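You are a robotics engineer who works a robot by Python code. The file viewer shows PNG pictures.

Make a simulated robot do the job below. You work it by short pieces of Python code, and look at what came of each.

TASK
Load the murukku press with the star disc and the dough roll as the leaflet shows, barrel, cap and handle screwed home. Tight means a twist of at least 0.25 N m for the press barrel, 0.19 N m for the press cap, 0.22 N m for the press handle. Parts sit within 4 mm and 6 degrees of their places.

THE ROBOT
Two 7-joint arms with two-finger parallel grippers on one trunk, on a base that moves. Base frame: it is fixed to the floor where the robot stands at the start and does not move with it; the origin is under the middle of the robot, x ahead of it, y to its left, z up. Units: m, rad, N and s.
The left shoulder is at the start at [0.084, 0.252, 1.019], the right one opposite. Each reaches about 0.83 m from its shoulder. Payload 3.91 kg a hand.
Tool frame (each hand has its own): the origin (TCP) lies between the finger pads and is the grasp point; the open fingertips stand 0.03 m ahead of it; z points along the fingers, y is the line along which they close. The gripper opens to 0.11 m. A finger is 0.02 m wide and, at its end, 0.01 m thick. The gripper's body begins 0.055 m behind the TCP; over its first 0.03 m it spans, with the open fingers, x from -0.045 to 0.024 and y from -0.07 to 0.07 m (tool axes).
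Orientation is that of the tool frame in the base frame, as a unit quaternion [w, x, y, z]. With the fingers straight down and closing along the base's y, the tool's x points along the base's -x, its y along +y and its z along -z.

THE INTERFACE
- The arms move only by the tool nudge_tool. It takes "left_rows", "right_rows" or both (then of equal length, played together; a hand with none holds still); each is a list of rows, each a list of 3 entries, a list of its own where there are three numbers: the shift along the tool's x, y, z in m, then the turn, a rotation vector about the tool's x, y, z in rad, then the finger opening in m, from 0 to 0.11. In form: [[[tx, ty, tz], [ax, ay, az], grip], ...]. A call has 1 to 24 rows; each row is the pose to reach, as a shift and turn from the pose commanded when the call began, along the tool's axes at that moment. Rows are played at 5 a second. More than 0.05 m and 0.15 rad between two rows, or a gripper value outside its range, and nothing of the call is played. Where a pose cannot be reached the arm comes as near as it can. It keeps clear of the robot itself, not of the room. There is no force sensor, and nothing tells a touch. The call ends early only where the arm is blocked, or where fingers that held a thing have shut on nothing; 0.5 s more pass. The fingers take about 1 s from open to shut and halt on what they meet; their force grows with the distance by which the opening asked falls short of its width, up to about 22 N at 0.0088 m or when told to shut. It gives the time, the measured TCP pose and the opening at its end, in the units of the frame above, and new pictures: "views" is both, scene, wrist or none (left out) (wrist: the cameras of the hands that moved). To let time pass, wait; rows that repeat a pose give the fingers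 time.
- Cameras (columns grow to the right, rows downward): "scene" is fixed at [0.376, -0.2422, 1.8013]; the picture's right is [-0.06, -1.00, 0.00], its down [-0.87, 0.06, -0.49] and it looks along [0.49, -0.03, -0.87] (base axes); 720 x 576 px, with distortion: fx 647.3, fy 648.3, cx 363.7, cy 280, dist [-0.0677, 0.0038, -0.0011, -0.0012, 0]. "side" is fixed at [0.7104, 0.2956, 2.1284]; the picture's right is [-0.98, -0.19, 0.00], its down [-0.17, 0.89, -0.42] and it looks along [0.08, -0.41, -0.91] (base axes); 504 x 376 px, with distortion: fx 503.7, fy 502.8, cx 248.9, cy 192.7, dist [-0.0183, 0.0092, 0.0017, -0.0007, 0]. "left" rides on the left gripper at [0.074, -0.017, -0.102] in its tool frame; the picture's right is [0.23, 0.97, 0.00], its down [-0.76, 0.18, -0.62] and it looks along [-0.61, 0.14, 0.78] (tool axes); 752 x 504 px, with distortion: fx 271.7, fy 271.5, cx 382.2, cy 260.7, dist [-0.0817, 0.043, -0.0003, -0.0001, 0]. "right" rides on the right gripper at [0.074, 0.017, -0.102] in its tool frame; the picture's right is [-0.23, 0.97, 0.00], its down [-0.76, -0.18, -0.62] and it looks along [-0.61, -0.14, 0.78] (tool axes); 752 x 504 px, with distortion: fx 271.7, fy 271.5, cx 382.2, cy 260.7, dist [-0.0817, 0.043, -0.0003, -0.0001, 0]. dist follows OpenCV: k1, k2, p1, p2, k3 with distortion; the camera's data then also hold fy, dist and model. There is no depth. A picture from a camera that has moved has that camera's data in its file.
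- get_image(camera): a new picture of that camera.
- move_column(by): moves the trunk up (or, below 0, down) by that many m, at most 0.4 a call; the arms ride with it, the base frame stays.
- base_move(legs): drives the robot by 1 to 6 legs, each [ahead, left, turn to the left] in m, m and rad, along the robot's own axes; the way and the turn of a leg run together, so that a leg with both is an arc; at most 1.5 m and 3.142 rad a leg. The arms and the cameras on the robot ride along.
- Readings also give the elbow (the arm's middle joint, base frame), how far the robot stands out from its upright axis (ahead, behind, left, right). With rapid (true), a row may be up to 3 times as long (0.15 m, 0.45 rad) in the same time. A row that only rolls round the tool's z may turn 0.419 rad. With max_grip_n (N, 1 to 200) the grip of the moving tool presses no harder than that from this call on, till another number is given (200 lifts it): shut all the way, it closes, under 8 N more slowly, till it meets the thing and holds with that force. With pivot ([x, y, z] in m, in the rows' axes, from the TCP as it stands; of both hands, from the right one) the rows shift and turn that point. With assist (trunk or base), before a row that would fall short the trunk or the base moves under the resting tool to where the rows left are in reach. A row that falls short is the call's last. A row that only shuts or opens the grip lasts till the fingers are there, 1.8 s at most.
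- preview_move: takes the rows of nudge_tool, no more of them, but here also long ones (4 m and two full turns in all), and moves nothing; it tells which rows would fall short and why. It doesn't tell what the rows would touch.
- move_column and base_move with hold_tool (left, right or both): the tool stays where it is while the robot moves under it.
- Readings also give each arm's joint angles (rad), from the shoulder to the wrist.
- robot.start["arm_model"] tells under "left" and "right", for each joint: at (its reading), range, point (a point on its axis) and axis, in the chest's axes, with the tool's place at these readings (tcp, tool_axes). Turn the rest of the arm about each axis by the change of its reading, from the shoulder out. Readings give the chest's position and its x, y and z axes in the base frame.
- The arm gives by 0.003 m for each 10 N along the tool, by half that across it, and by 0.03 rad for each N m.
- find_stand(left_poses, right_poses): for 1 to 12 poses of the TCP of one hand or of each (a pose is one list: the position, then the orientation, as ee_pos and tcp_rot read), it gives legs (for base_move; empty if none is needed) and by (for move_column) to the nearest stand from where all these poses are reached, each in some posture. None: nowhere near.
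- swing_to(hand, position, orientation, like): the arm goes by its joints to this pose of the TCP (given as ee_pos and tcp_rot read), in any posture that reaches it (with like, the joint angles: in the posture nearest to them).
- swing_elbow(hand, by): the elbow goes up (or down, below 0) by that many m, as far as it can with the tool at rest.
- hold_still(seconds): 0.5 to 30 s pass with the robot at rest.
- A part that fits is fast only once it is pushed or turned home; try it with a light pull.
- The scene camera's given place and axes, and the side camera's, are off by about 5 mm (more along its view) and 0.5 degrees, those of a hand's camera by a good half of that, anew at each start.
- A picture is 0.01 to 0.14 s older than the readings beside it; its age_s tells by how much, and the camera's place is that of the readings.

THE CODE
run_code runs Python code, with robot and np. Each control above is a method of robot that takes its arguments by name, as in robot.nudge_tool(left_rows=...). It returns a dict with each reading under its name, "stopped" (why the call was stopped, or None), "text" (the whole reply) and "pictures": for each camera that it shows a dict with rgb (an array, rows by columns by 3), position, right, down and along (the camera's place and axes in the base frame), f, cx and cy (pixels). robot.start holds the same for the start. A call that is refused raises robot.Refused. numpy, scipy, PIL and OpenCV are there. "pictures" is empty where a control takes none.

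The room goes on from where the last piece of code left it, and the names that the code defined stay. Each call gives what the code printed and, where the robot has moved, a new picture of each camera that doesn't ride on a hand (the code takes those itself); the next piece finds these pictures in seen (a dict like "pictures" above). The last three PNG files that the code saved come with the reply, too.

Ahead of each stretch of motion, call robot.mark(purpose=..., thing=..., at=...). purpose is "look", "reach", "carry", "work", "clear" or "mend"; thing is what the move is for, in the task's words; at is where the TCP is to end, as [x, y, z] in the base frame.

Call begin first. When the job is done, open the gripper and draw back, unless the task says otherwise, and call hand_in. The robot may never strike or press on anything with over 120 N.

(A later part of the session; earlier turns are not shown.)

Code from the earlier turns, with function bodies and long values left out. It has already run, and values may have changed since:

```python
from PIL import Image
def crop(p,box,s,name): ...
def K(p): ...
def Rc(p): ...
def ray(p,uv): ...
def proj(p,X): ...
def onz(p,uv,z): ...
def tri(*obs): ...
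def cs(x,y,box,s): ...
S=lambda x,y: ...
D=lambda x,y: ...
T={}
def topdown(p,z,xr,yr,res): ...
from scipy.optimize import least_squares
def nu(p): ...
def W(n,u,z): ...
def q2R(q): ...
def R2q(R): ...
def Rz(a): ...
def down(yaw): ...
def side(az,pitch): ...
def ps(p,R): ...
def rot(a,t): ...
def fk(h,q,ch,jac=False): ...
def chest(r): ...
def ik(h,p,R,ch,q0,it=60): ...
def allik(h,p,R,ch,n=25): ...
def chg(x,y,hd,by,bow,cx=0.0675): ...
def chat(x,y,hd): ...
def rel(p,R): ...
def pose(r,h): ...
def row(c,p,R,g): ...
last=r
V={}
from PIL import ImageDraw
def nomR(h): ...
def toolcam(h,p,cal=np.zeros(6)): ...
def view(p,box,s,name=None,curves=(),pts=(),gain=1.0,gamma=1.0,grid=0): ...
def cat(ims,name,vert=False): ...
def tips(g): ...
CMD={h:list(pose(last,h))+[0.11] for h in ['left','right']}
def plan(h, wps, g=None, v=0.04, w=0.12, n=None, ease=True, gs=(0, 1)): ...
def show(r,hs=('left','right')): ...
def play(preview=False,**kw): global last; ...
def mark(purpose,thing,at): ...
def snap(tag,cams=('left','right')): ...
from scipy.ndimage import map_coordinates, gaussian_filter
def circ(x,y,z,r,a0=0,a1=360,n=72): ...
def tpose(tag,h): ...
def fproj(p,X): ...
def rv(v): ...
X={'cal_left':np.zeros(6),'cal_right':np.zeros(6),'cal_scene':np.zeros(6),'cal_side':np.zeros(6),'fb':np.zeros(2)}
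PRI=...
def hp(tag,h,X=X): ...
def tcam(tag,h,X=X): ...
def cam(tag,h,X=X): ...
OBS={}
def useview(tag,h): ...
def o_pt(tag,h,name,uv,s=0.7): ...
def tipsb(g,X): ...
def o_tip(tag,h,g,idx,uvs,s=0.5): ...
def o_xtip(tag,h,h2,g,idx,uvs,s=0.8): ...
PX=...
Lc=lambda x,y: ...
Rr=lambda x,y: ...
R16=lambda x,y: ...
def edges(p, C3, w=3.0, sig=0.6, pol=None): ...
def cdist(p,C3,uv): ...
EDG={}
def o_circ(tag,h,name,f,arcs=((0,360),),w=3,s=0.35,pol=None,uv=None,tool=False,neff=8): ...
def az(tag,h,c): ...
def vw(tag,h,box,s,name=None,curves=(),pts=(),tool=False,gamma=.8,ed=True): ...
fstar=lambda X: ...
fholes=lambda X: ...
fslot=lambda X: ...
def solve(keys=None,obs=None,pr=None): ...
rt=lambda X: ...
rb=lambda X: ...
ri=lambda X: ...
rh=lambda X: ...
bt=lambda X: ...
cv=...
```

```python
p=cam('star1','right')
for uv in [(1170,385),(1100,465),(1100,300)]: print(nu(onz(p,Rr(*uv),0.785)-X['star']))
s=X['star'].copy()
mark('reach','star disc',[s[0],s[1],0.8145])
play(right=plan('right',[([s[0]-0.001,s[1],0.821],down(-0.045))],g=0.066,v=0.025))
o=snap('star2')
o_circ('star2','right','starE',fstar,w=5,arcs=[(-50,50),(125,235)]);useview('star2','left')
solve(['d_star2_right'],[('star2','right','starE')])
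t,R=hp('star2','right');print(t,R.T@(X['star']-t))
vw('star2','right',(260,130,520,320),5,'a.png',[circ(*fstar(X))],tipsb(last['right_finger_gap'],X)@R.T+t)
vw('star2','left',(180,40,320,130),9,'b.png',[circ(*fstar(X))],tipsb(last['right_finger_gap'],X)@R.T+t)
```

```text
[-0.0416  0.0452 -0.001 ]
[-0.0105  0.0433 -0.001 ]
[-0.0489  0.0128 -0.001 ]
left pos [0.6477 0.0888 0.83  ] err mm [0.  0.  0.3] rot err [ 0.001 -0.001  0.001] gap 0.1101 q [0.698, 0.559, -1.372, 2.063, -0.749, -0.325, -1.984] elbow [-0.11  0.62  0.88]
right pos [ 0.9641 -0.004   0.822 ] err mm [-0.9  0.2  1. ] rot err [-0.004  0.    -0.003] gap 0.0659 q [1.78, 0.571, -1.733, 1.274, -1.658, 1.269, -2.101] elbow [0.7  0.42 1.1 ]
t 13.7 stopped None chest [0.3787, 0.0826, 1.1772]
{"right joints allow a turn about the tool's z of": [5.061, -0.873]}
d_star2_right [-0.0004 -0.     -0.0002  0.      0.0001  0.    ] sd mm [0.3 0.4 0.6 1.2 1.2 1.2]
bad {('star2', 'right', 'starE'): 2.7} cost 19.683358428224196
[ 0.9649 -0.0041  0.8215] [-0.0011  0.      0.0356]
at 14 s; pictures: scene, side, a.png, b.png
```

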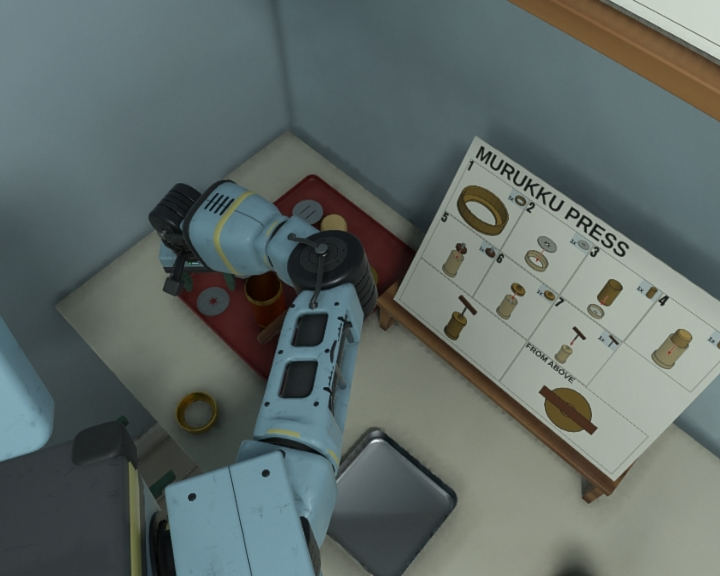

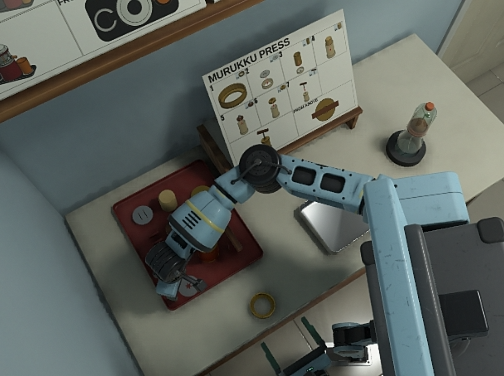

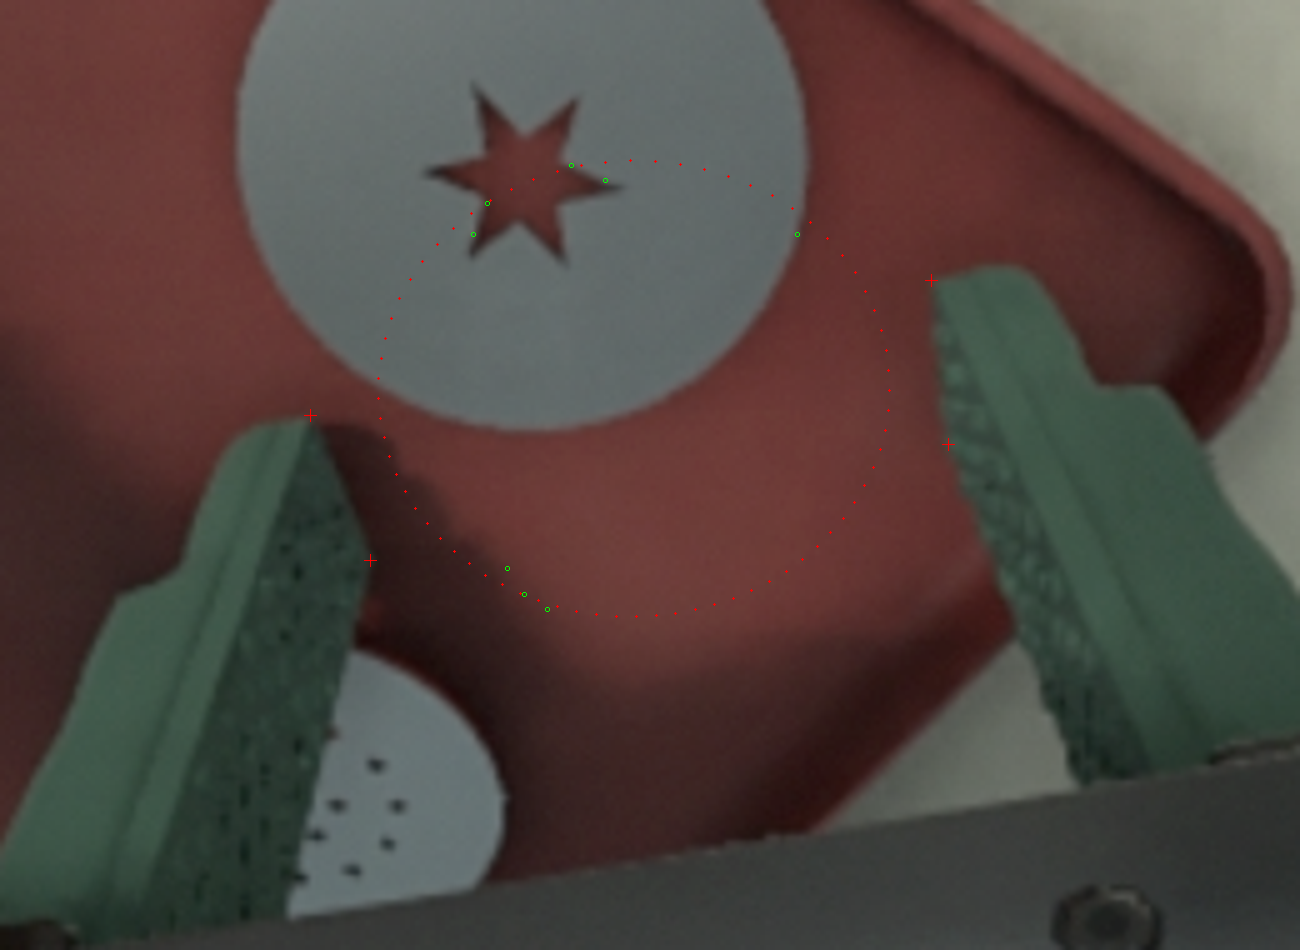

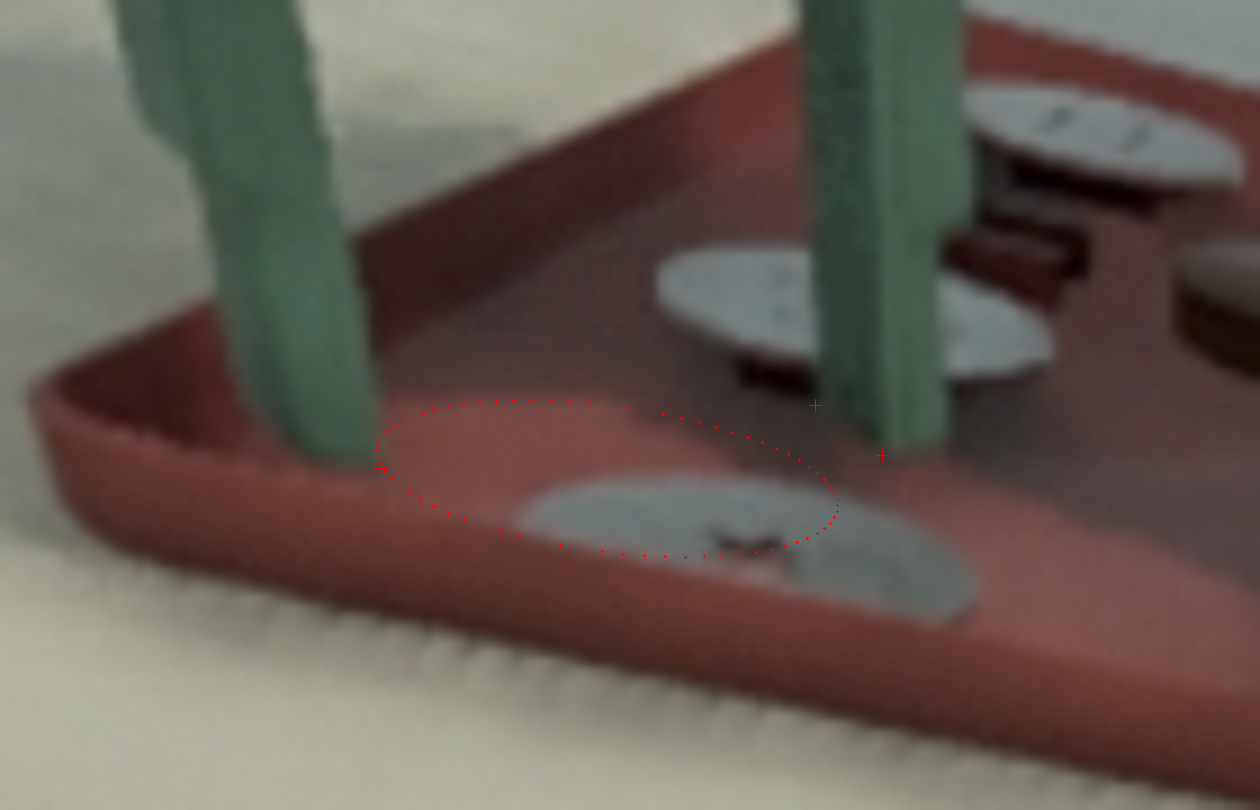

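```python
del OBS['star2','right','starE'],EDG['star2','right','starE']
X['d_star2_right'][:]=0
X['star2']=onz(cam('star2','right'),cs(523,180,(260,130),5),X['star'][2])[:2];print(X['star2'])
fs2=lambda X:(*X['star2'],X['star'][2],X['rd'][0])
V['star2']['scene']=seen['scene'];V['star2']['side']=seen['side']
o_circ('star2','right','starE',fs2,w=4);o_circ('star2','scene','starE',fs2,w=2)
a=az('star2','left',X['star2']);o_circ('star2','left','starE',fs2,arcs=[(a+70,a+290)],w=2.5)
o_circ('star2','right','holesE',fholes,arcs=[(50,150)])
o_xtip('star2','left','right',.0659,[0,1,2],[cs(886,457,(180,40),9),cs(820,410,(180,40),9),cs(381,466,(180,40),9)])
o_tip('star2','right',.0659,[0,1,2],[cs(313,415,(260,130),5),cs(372,557,(260,130),5),cs(931,279,(260,130),5)])
solve(pr=['cal_left','cal_right','star','star2','rd','ring','fb','d_star2_right'])
print(nu(np.r_[X['star2'],0]),X['star2']-X['star'][:2])
vw('star2','right',(0,0,752,400),1.8,'a.png',[circ(*fs2(X)),circ(*X['barreltop'][:2],X['star'][2]-.001,X['rbar'][0])],[X['pistontop'],X['caphole']])
df=np.abs(V['star2']['left']['rgb'].astype(int)-V['star1']['left']['rgb']).clip(0,80)*3
cat([Image.fromarray(V['star2']['left']['rgb'][:260]),Image.fromarray(df.astype(np.uint8)[:260])],None,True).resize((1504,1040)).save('b.png')
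p=cam('star2','right');print([nu(onz(p,cs(*uv,(260,130),5),z)) for uv,z in [((1060,90),0.797),((1020,130),0.786)]])
```

```text
[ 0.9371 -0.0078]
cal_left [-0.0006  0.0009  0.0002  0.0008 -0.0019  0.0006] sd mm [0.4 0.4 0.7 2.  2.3 2. ]
cal_right [-0.0006 -0.0021 -0.001   0.0013 -0.0047  0.0032] sd mm [0.4 0.3 0.7 1.9 2.  1.7]
fb [0.0023 0.    ] sd mm [0.3 0.4]
star [ 0.9665 -0.004   0.7861] sd mm [0.6 0.5 0.6]
rd [0.0292] sd mm [0.1]
ring [0.7306 0.0061 0.7974 0.7796 0.0328 0.0305 0.024 ] sd mm [ 0.6  0.6  0.7  0.9  0.2 30.  30. ]
d_star2_right [-0.0004 -0.0003 -0.0003  0.0001  0.0001 -0.0002] sd mm [0.5 0.5 0.5 1.2 1.2 1.2]
star2 [ 0.9366 -0.0083] sd mm [0.6 0.5]
bad {('start', 'side', 'tablecorner'): 1.4} cost 53.59111385055459
[0.6376 0.686  0.    ] [-0.0299 -0.0043]
[array([0.6007, 0.7223, 0.797 ]), array([0.6067, 0.7262, 0.786 ])]
at 14 s; pictures: a.png, b.png
```

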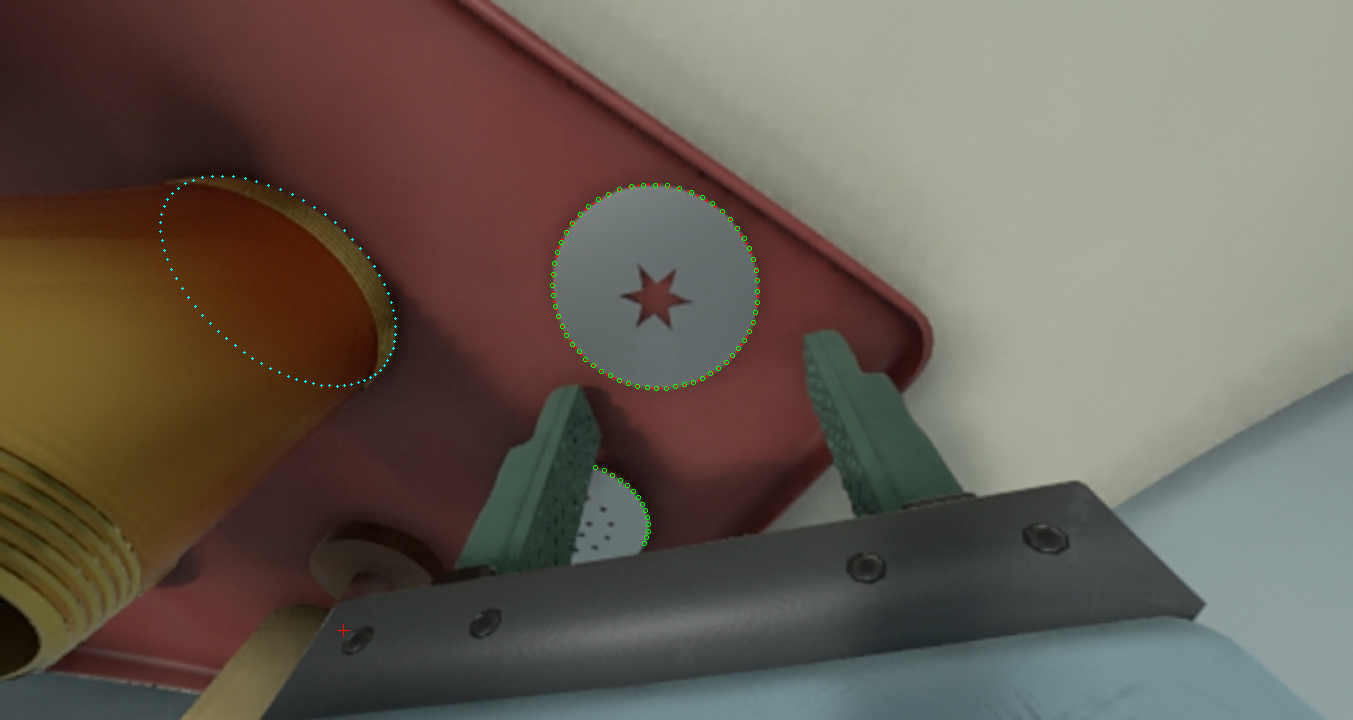

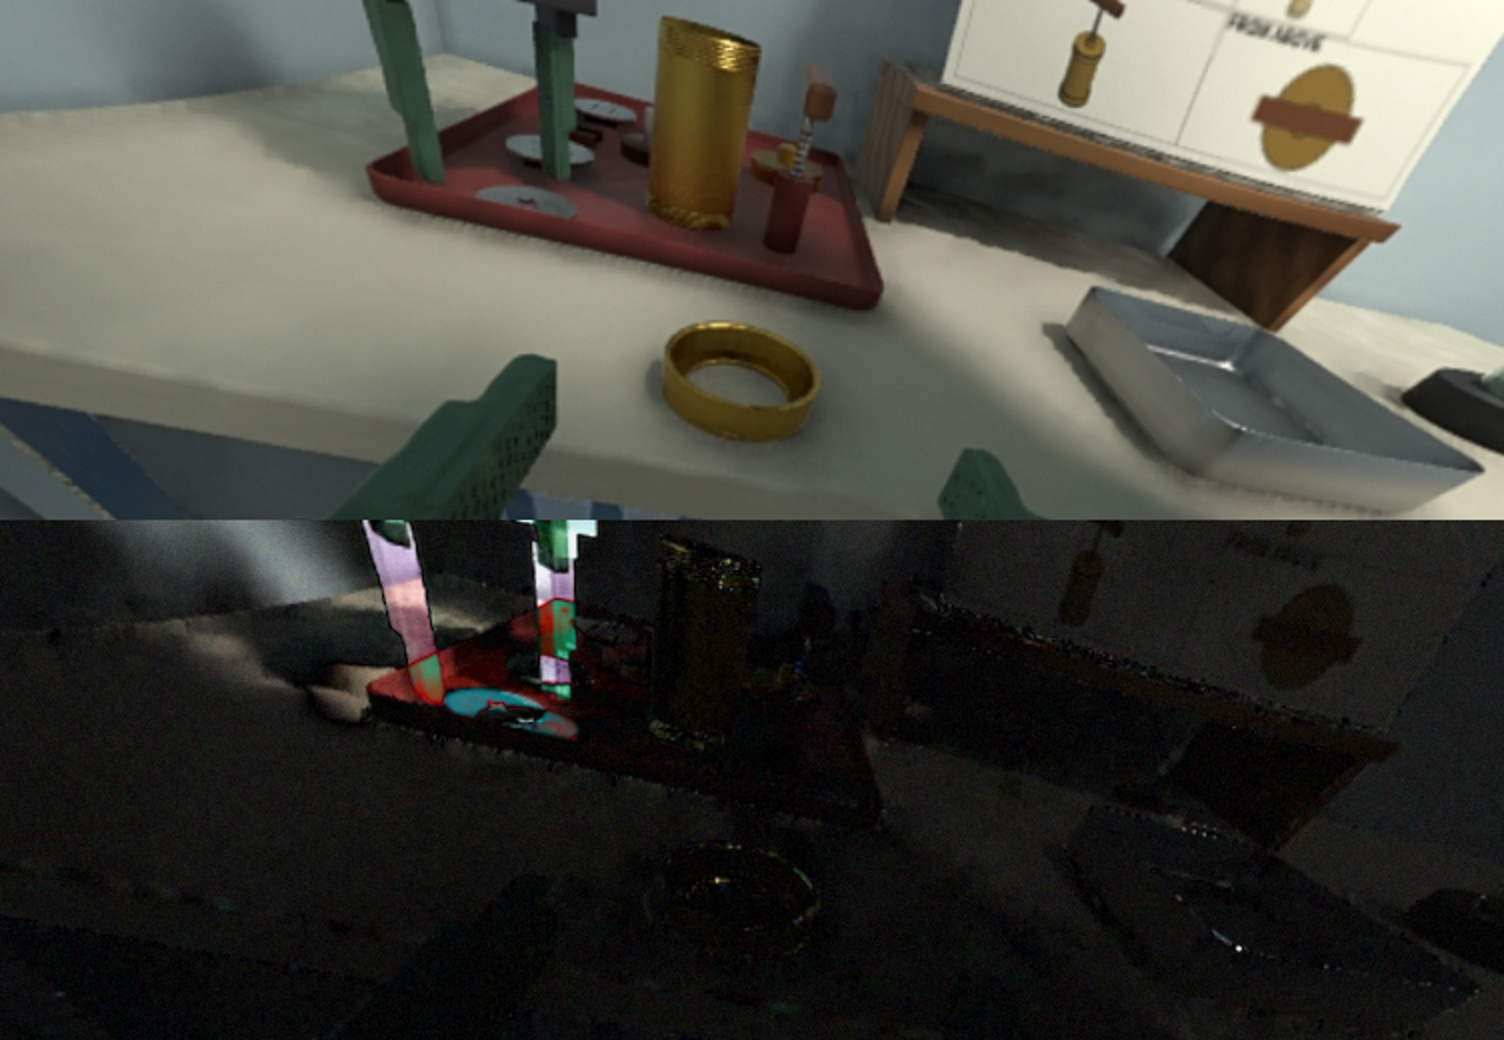

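```python
t,R=hp('star2','right');print('offset',t-CMD['right'][0])
s=np.r_[X['star2'],0.821]
mark('mend','star disc',[s[0],s[1],0.8145])
play(right=plan('right',[([0.962,-0.004,0.845],down(-0.3)),([0.944,-0.006,0.848],down(-1.08)),(s,down(-1.18))],v=0.02,w=0.125))
o=snap('star3')
useview('star3','right');useview('star3','left');t,R=hp('star3','right');print(t,R.T@(np.r_[X['star2'],X['star'][2]]-t))
vw('star3','right',(260,130,520,320),5,'a.png',[circ(*fs2(X))],tipsb(last['right_finger_gap'],X)@R.T+t)
vw('star3','left',(180,0,400,140),6,'b.png',[circ(*fs2(X))],tipsb(last['right_finger_gap'],X)@R.T+t)
```

```text
offset [-0.0002 -0.0002  0.0004]
left pos [0.6476 0.0887 0.83  ] err mm [-0.1 -0.1  0.3] rot err [ 0.001 -0.001  0.001] gap 0.1101 q [0.7, 0.559, -1.374, 2.065, -0.747, -0.326, -1.986] elbow [-0.11  0.62  0.88]
right pos [ 0.9372 -0.0104  0.8221] err mm [ 0.6 -2.1  1.1] rot err [ 0.006 -0.002 -0.002] gap 0.0659 q [1.768, 0.644, -1.717, 1.431, -1.705, 1.274, -0.878] elbow [0.71 0.4  1.1 ]
t 16.6 stopped None chest [0.3788, 0.0825, 1.1767]
{"right joints allow a turn about the tool's z of": [3.84, -2.094]}
[ 0.9376 -0.0102  0.8227] [ 0.002  -0.0004  0.0366]
at 17 s; pictures: scene, side, a.png, b.png
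```

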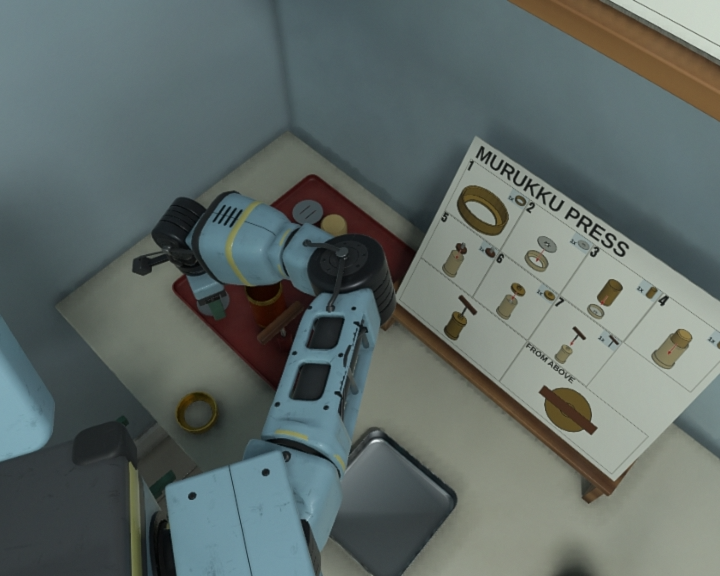

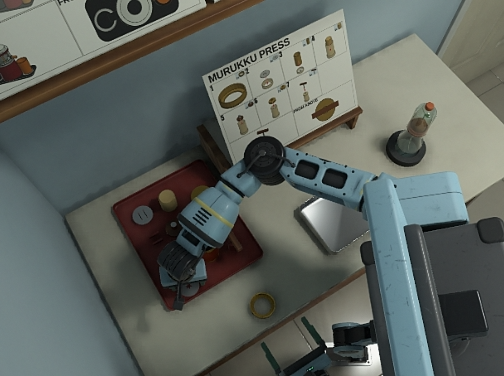

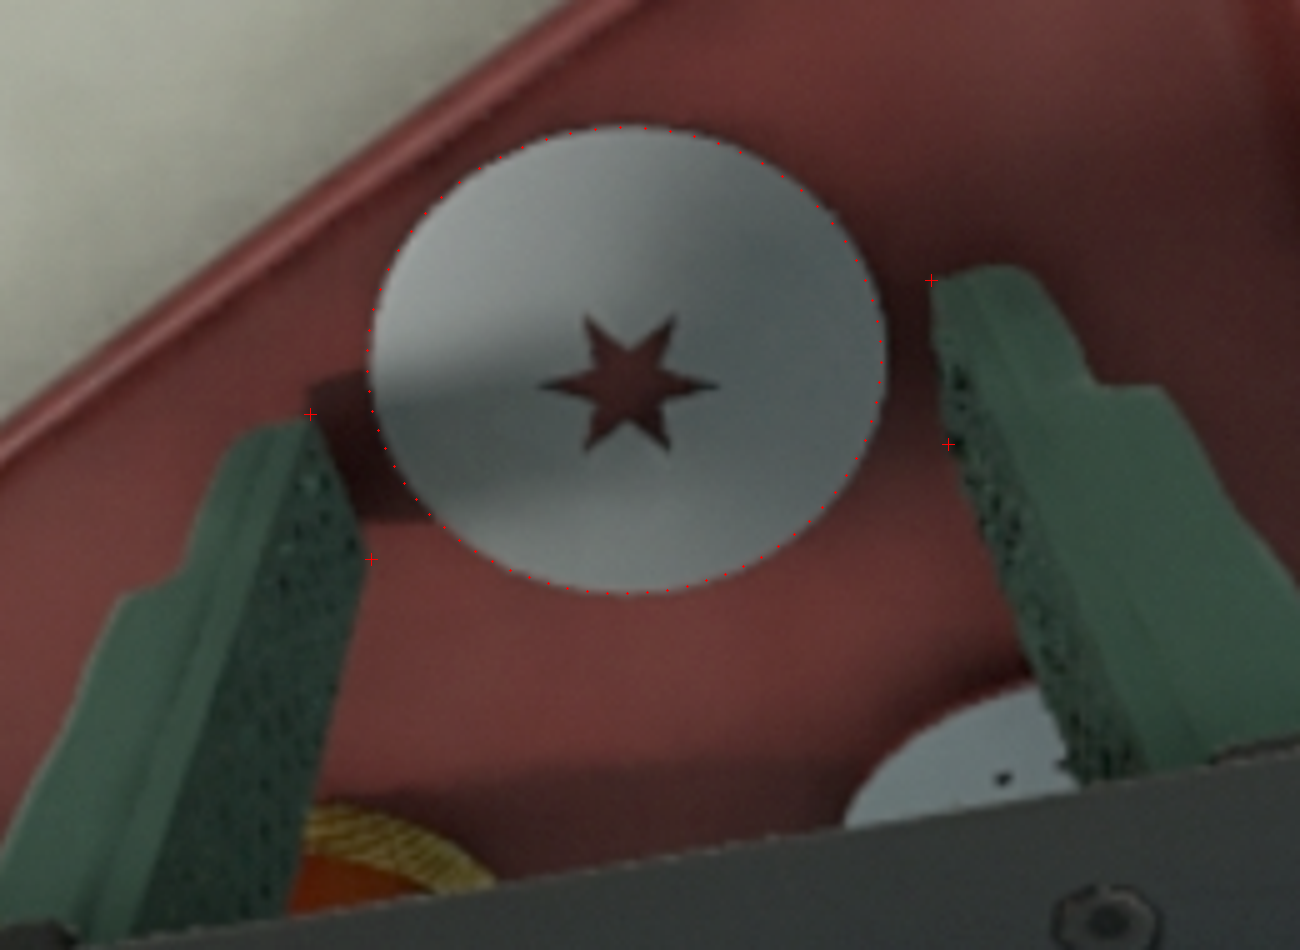

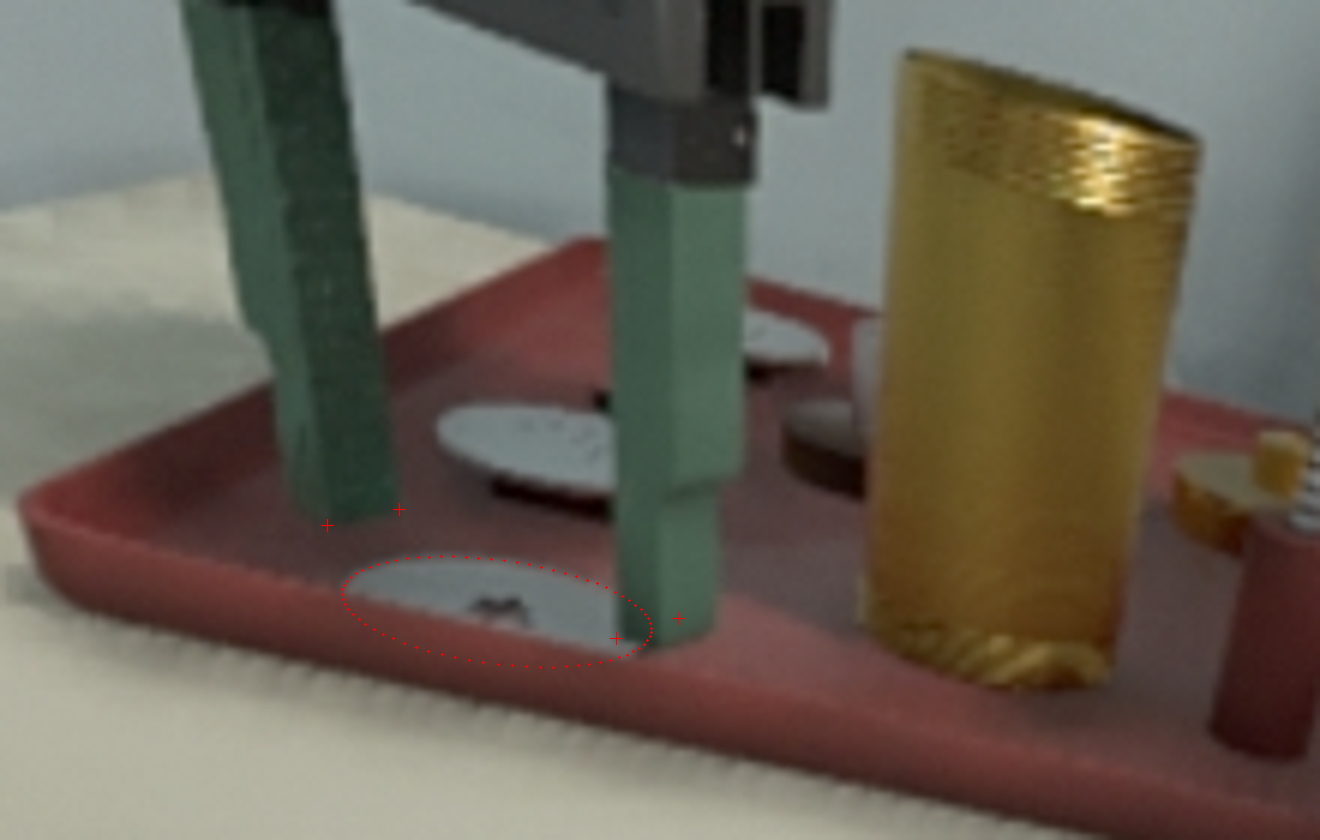

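```python
o_circ('star3','right','starE',fs2,w=3)
o_xtip('star3','left','right',.0659,[0,2,3],[cs(619,638,(180,0),6),cs(328,524,(180,0),6),cs(400,511,(180,0),6)])
solve(pr=['cal_left','cal_right','star','star2','rd','ring','fb','d_star3_right'])
t,R=hp('star3','right');e=np.r_[X['star2'],X['star'][2]]-t;print(e)
tg=CMD['right'][0]+[e[0],e[1],e[2]+0.030-0.0027]
mark('reach','star disc',tg)
play(right=plan('right',[(tg,down(-1.18))],n=3))
o=snap('star4');o_circ('star4','right','starE',fs2,w=4);solve(['d_star4_right'],[('star4','right','starE')])
t,R=hp('star4','right');print(t,t-CMD['right'][0],R.T@(np.r_[X['star2'],X['star'][2]]-t))
vw('star4','right',(260,130,520,320),5,'a.png',[circ(*fs2(X))],tipsb(last['right_finger_gap'],X)@R.T+t,ed=False)
vw('star4','left',(200,50,330,130),10,'b.png',[circ(*fs2(X))],tipsb(last['right_finger_gap'],X)@R.T+t)
```

```text
cal_left [-0.0006  0.0009  0.0003  0.0009 -0.002   0.0007] sd mm [0.4 0.4 0.7 1.8 2.2 2. ]
cal_right [-0.0006 -0.0021 -0.001   0.0013 -0.005   0.0032] sd mm [0.4 0.3 0.6 1.9 2.  1.7]
fb [0.0023 0.    ] sd mm [0.3 0.4]
star [ 0.9666 -0.0039  0.7861] sd mm [0.5 0.4 0.6]
rd [0.0292] sd mm [0.1]
ring [0.7307 0.0061 0.7975 0.7795 0.0328 0.0305 0.024 ] sd mm [ 0.5  0.5  0.7  0.9  0.2 30.  30. ]
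star2 [ 0.9367 -0.0083] sd mm [0.4 0.4]
d_star3_right [-0.0002 -0.0001 -0.0001 -0.      0.      0.    ] sd mm [0.4 0.4 0.5 1.2 1.2 1.2]
bad {('start', 'side', 'tablecorner'): 1.4} cost 54.280953541362834
[-0.0007  0.002  -0.0365]
left pos [0.6475 0.0887 0.83  ] err mm [-0.2 -0.1  0.3] rot err [ 0.001 -0.001 -0.001] gap 0.1101 q [0.7, 0.559, -1.374, 2.065, -0.747, -0.326, -1.986] elbow [-0.11  0.62  0.88]
right pos [ 0.9366 -0.0087  0.8135] err mm [ 0.7 -2.4  1.7] rot err [ 0.003  0.001 -0.002] gap 0.0663 q [1.754, 0.632, -1.721, 1.415, -1.712, 1.264, -0.878] elbow [0.71 0.4  1.1 ]
t 17.5 stopped None chest [0.3786, 0.0825, 1.1768]
{"right joints allow a turn about the tool's z of": [3.84, -2.094]}
d_star4_right [ 0.0001  0.0001 -0.0001 -0.     -0.     -0.    ] sd mm [0.1 0.2 0.3 1.2 1.2 1.2]
bad {} cost 0.6215844475450405
[ 0.9368 -0.0085  0.8142] [ 0.0009 -0.0023  0.0024] [0.0002 0.     0.0281]
at 18 s; pictures: scene, side, a.png, b.png
```

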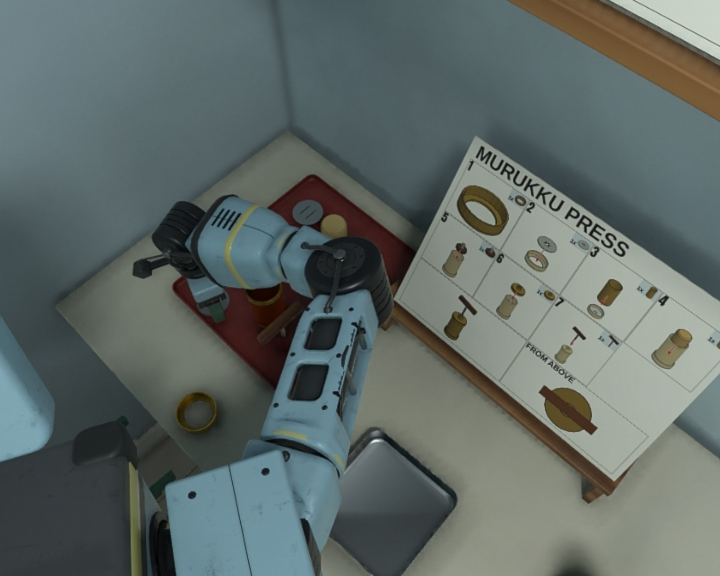

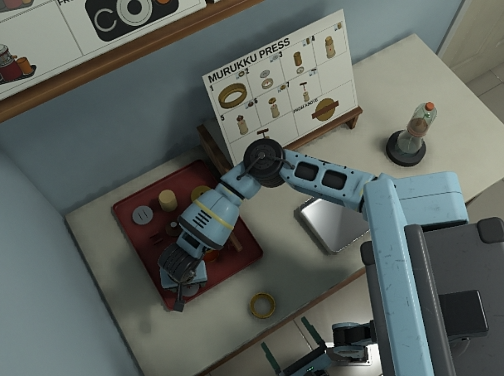

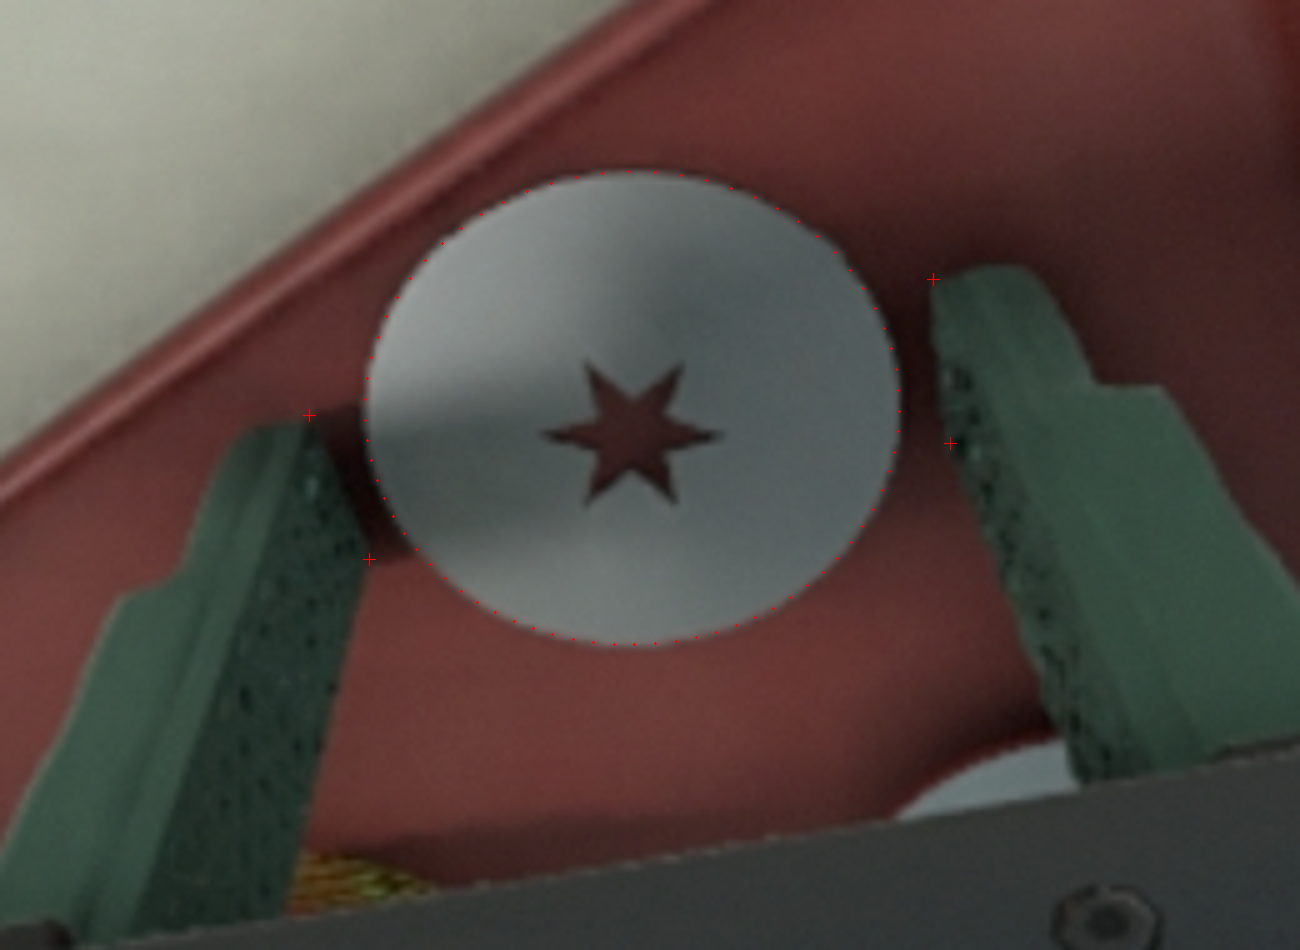

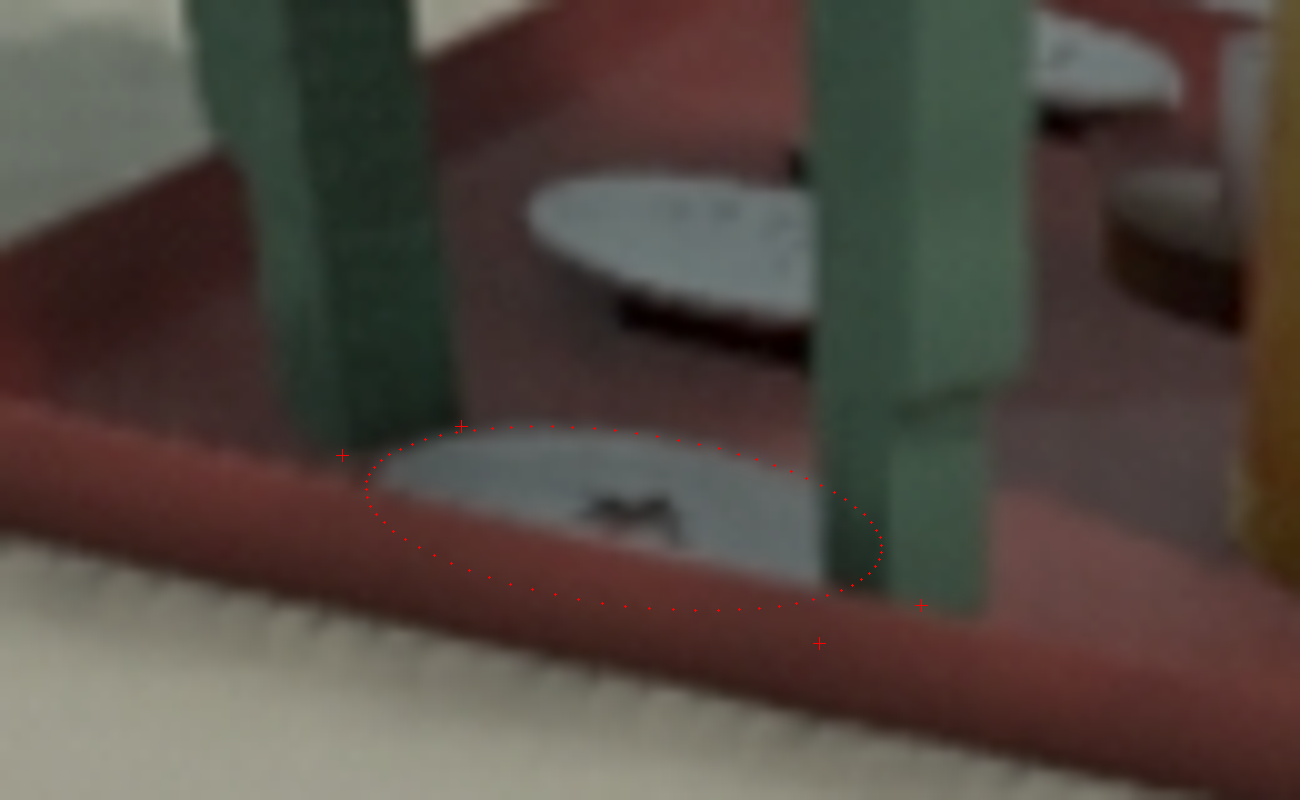

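```python
def grip(h,g,**kw): return play(**{h:[(CMD[h][0],CMD[h][1],g)]},**kw)
r=grip('right',0.045,max_grip_n=12)
o=snap('star5')
if 0.053<r['right_finger_gap']<0.061:
    mark('carry','star disc',[X['ring'][0],X['ring'][1],0.828])
    play(right=plan('right',[(CMD['right'][0]+[0,0,0.02],down(-1.18)),(CMD['right'][0]+[-0.01,0.004,0.045],down(-1.15))],v=0.018))
    o=snap('star6')
    vw('star6','right',(260,130,520,320),5,'a.png',[circ(0,0,0.0281,X['rd'][0])],tool=True)
    vw('star6','left',(180,0,400,140),6,'b.png')
```

```text
left pos [0.6474 0.0887 0.8299] err mm [-0.3 -0.1  0.2] rot err [ 0.001 -0.001  0.001] gap 0.1101 q [0.7, 0.559, -1.374, 2.065, -0.747, -0.326, -1.986] elbow [-0.11  0.62  0.88]
right pos [ 0.935  -0.0077  0.814 ] err mm [-0.9 -1.4  2.2] rot err [-0.002  0.001 -0.004] gap 0.0568 q [1.754, 0.632, -1.721, 1.419, -1.716, 1.265, -0.874] elbow [0.71 0.4  1.1 ]
t 18.5 stopped None chest [0.3786, 0.0827, 1.1767]
{"right joints allow a turn about the tool's z of": [3.84, -2.094]}
left pos [0.6476 0.0887 0.8298] err mm [-0.1 -0.1  0.1] rot err [ 0.001 -0.001  0.001] gap 0.1101 q [0.7, 0.559, -1.374, 2.065, -0.747, -0.326, -1.986] elbow [-0.11  0.62  0.88]
right pos [ 0.9246 -0.0037  0.8568] err mm [-1.3 -1.4  0. ] rot err [ 0.002 -0.004  0.002] gap 0.0565 q [1.82, 0.67, -1.695, 1.527, -1.693, 1.34, -0.852] elbow [0.72 0.4  1.12]
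t 20.1 stopped None chest [0.3789, 0.0826, 1.1767]
{"right joints allow a turn about the tool's z of": [3.84, -2.094]}
at 20 s; pictures: scene, side, a.png, b.png
```

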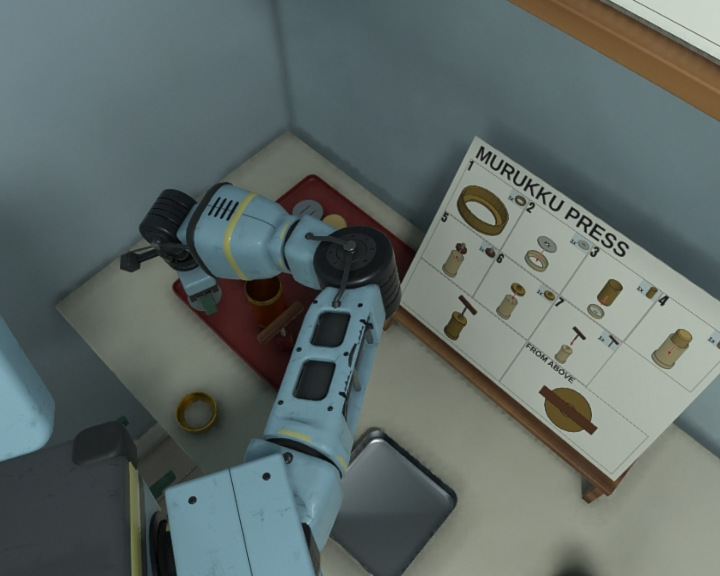

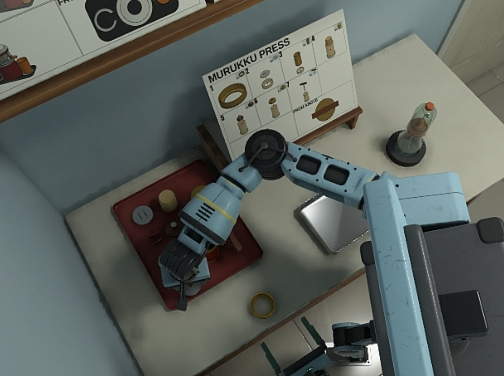

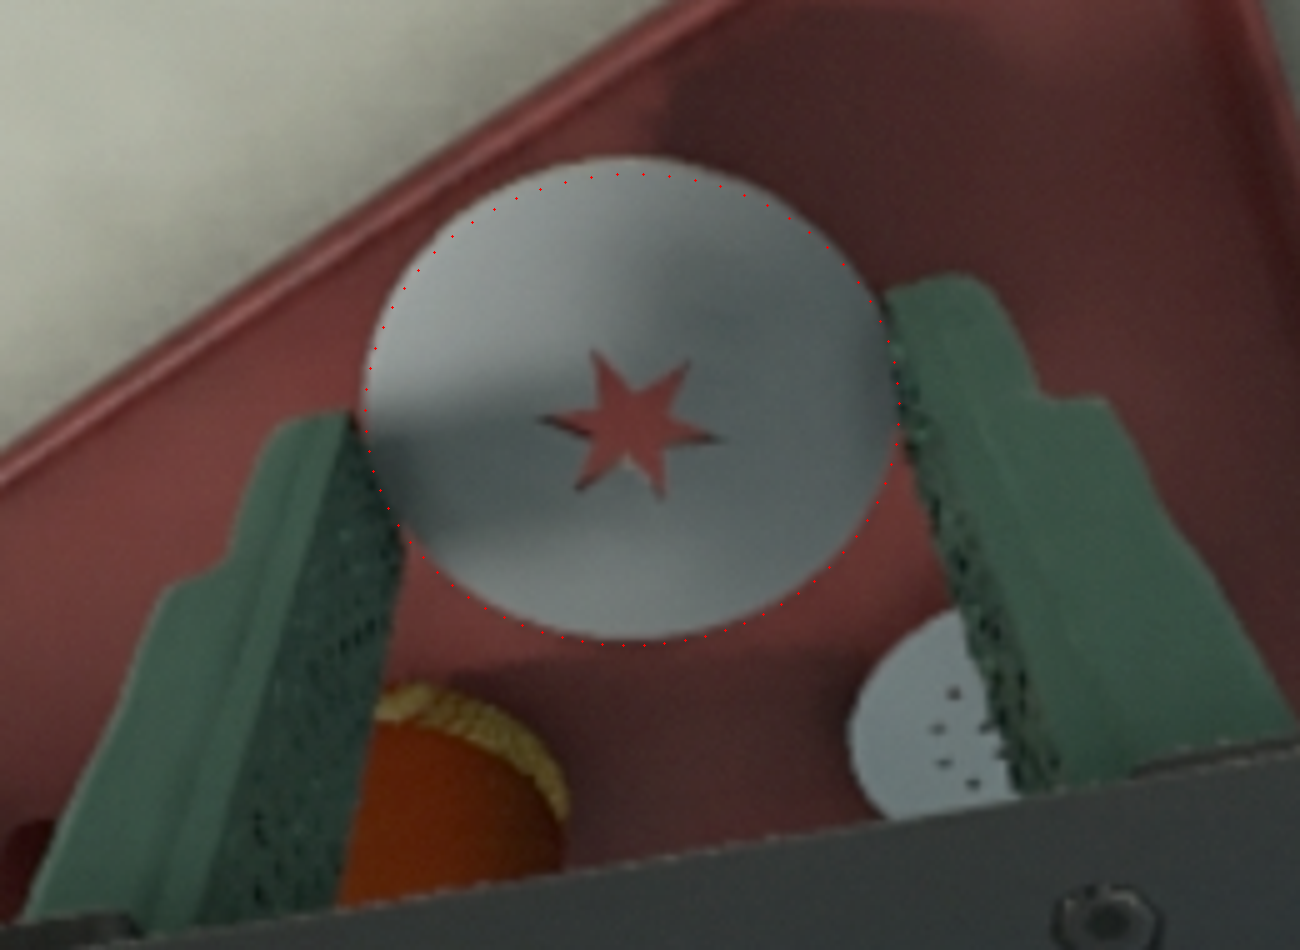

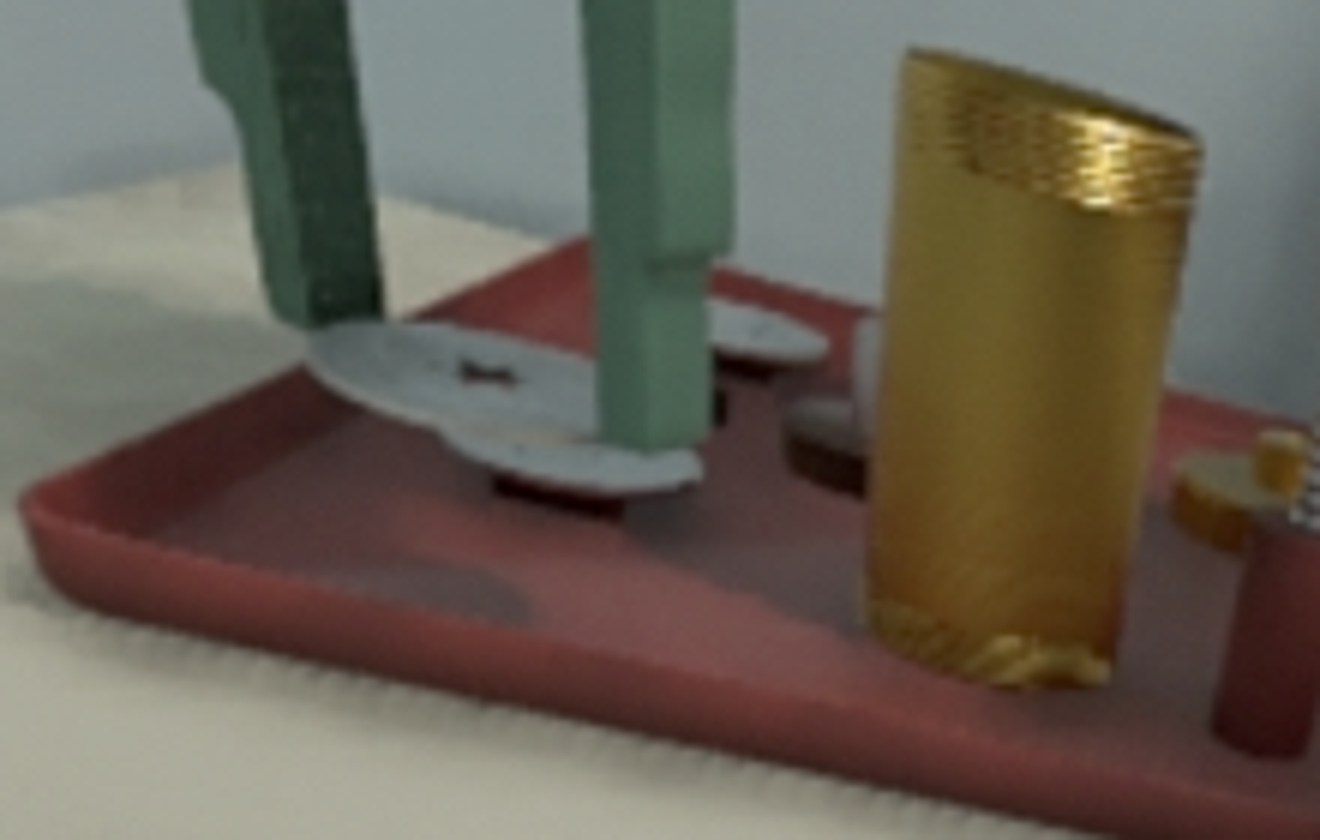

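```python
rg=X['ring'][:2].copy()
play(right=plan('right',[([0.82,0.008,0.875],down(-0.55)),([rg[0],rg[1],0.86],down(0.0))],v=0.03))
o=snap('disc1');useview('disc1','right');useview('disc1','left')
X['dh']=np.array([0.001,0,0.028,0.,0.])
def dcirc(X,a0=0,a1=360,n=72): return circ(0,0,0,X['rd'][0],a0,a1,n)@rv(np.r_[X['dh'][3:],0]).T+X['dh'][:3]
def o_curve(tag,h,name,f,arcs=((0,360),),w=3,s=.35,pol=None,tool=False,neff=8,uv=None):
    cf=tcam if tool else cam
    if not tool: useview(tag,h)
    if uv is None: uv=np.vstack([e for e in [edges(cf(tag,h),f(X,a0,a1,max(5,int((a1-a0)/6))),w,pol=pol) for a0,a1 in arcs] if len(e)])
    uv=np.array(uv,float);EDG[tag,h,name]=uv;k=max(1,np.sqrt(len(uv)/neff))
    def g(X):
        r=cdist(cf(tag,h,X),f(X,0,360,120),uv)/s;return np.sign(r)*np.sqrt(4*np.log1p(r*r/4))/k
    OBS[tag,h,name]=g
def inw(tag,f,h='right'):
    def g(X,*a):
        t,R=hp(tag,h,X);return f(X,*a)@R.T+t
    return g
cv=[inw('disc1',dcirc)(X),circ(*rt(X)),circ(*rb(X)),circ(*ri(X)),circ(*rh(X))]
vw('disc1','right',(260,100,520,300),5,'a.png',cv);vw('disc1','left',(290,60,450,230),6,'b.png',cv)
```

```text
left pos [0.6476 0.0888 0.8299] err mm [-0.1  0.   0.2] rot err [ 0.001 -0.001  0.001] gap 0.1101 q [0.698, 0.559, -1.372, 2.063, -0.749, -0.325, -1.986] elbow [-0.11  0.62  0.88]
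right pos [0.7303 0.0048 0.8608] err mm [-0.4 -1.3  0.8] rot err [ 0.     0.    -0.006] gap 0.0565 q [1.845, 0.759, -1.838, 2.227, -1.874, 1.351, -1.363] elbow [0.73 0.37 1.13]
t 22.8 stopped None chest [0.3787, 0.0826, 1.177]
{"right joints allow a turn about the tool's z of": [4.712, -1.745]}
at 23 s; pictures: scene, side, a.png, b.png
```

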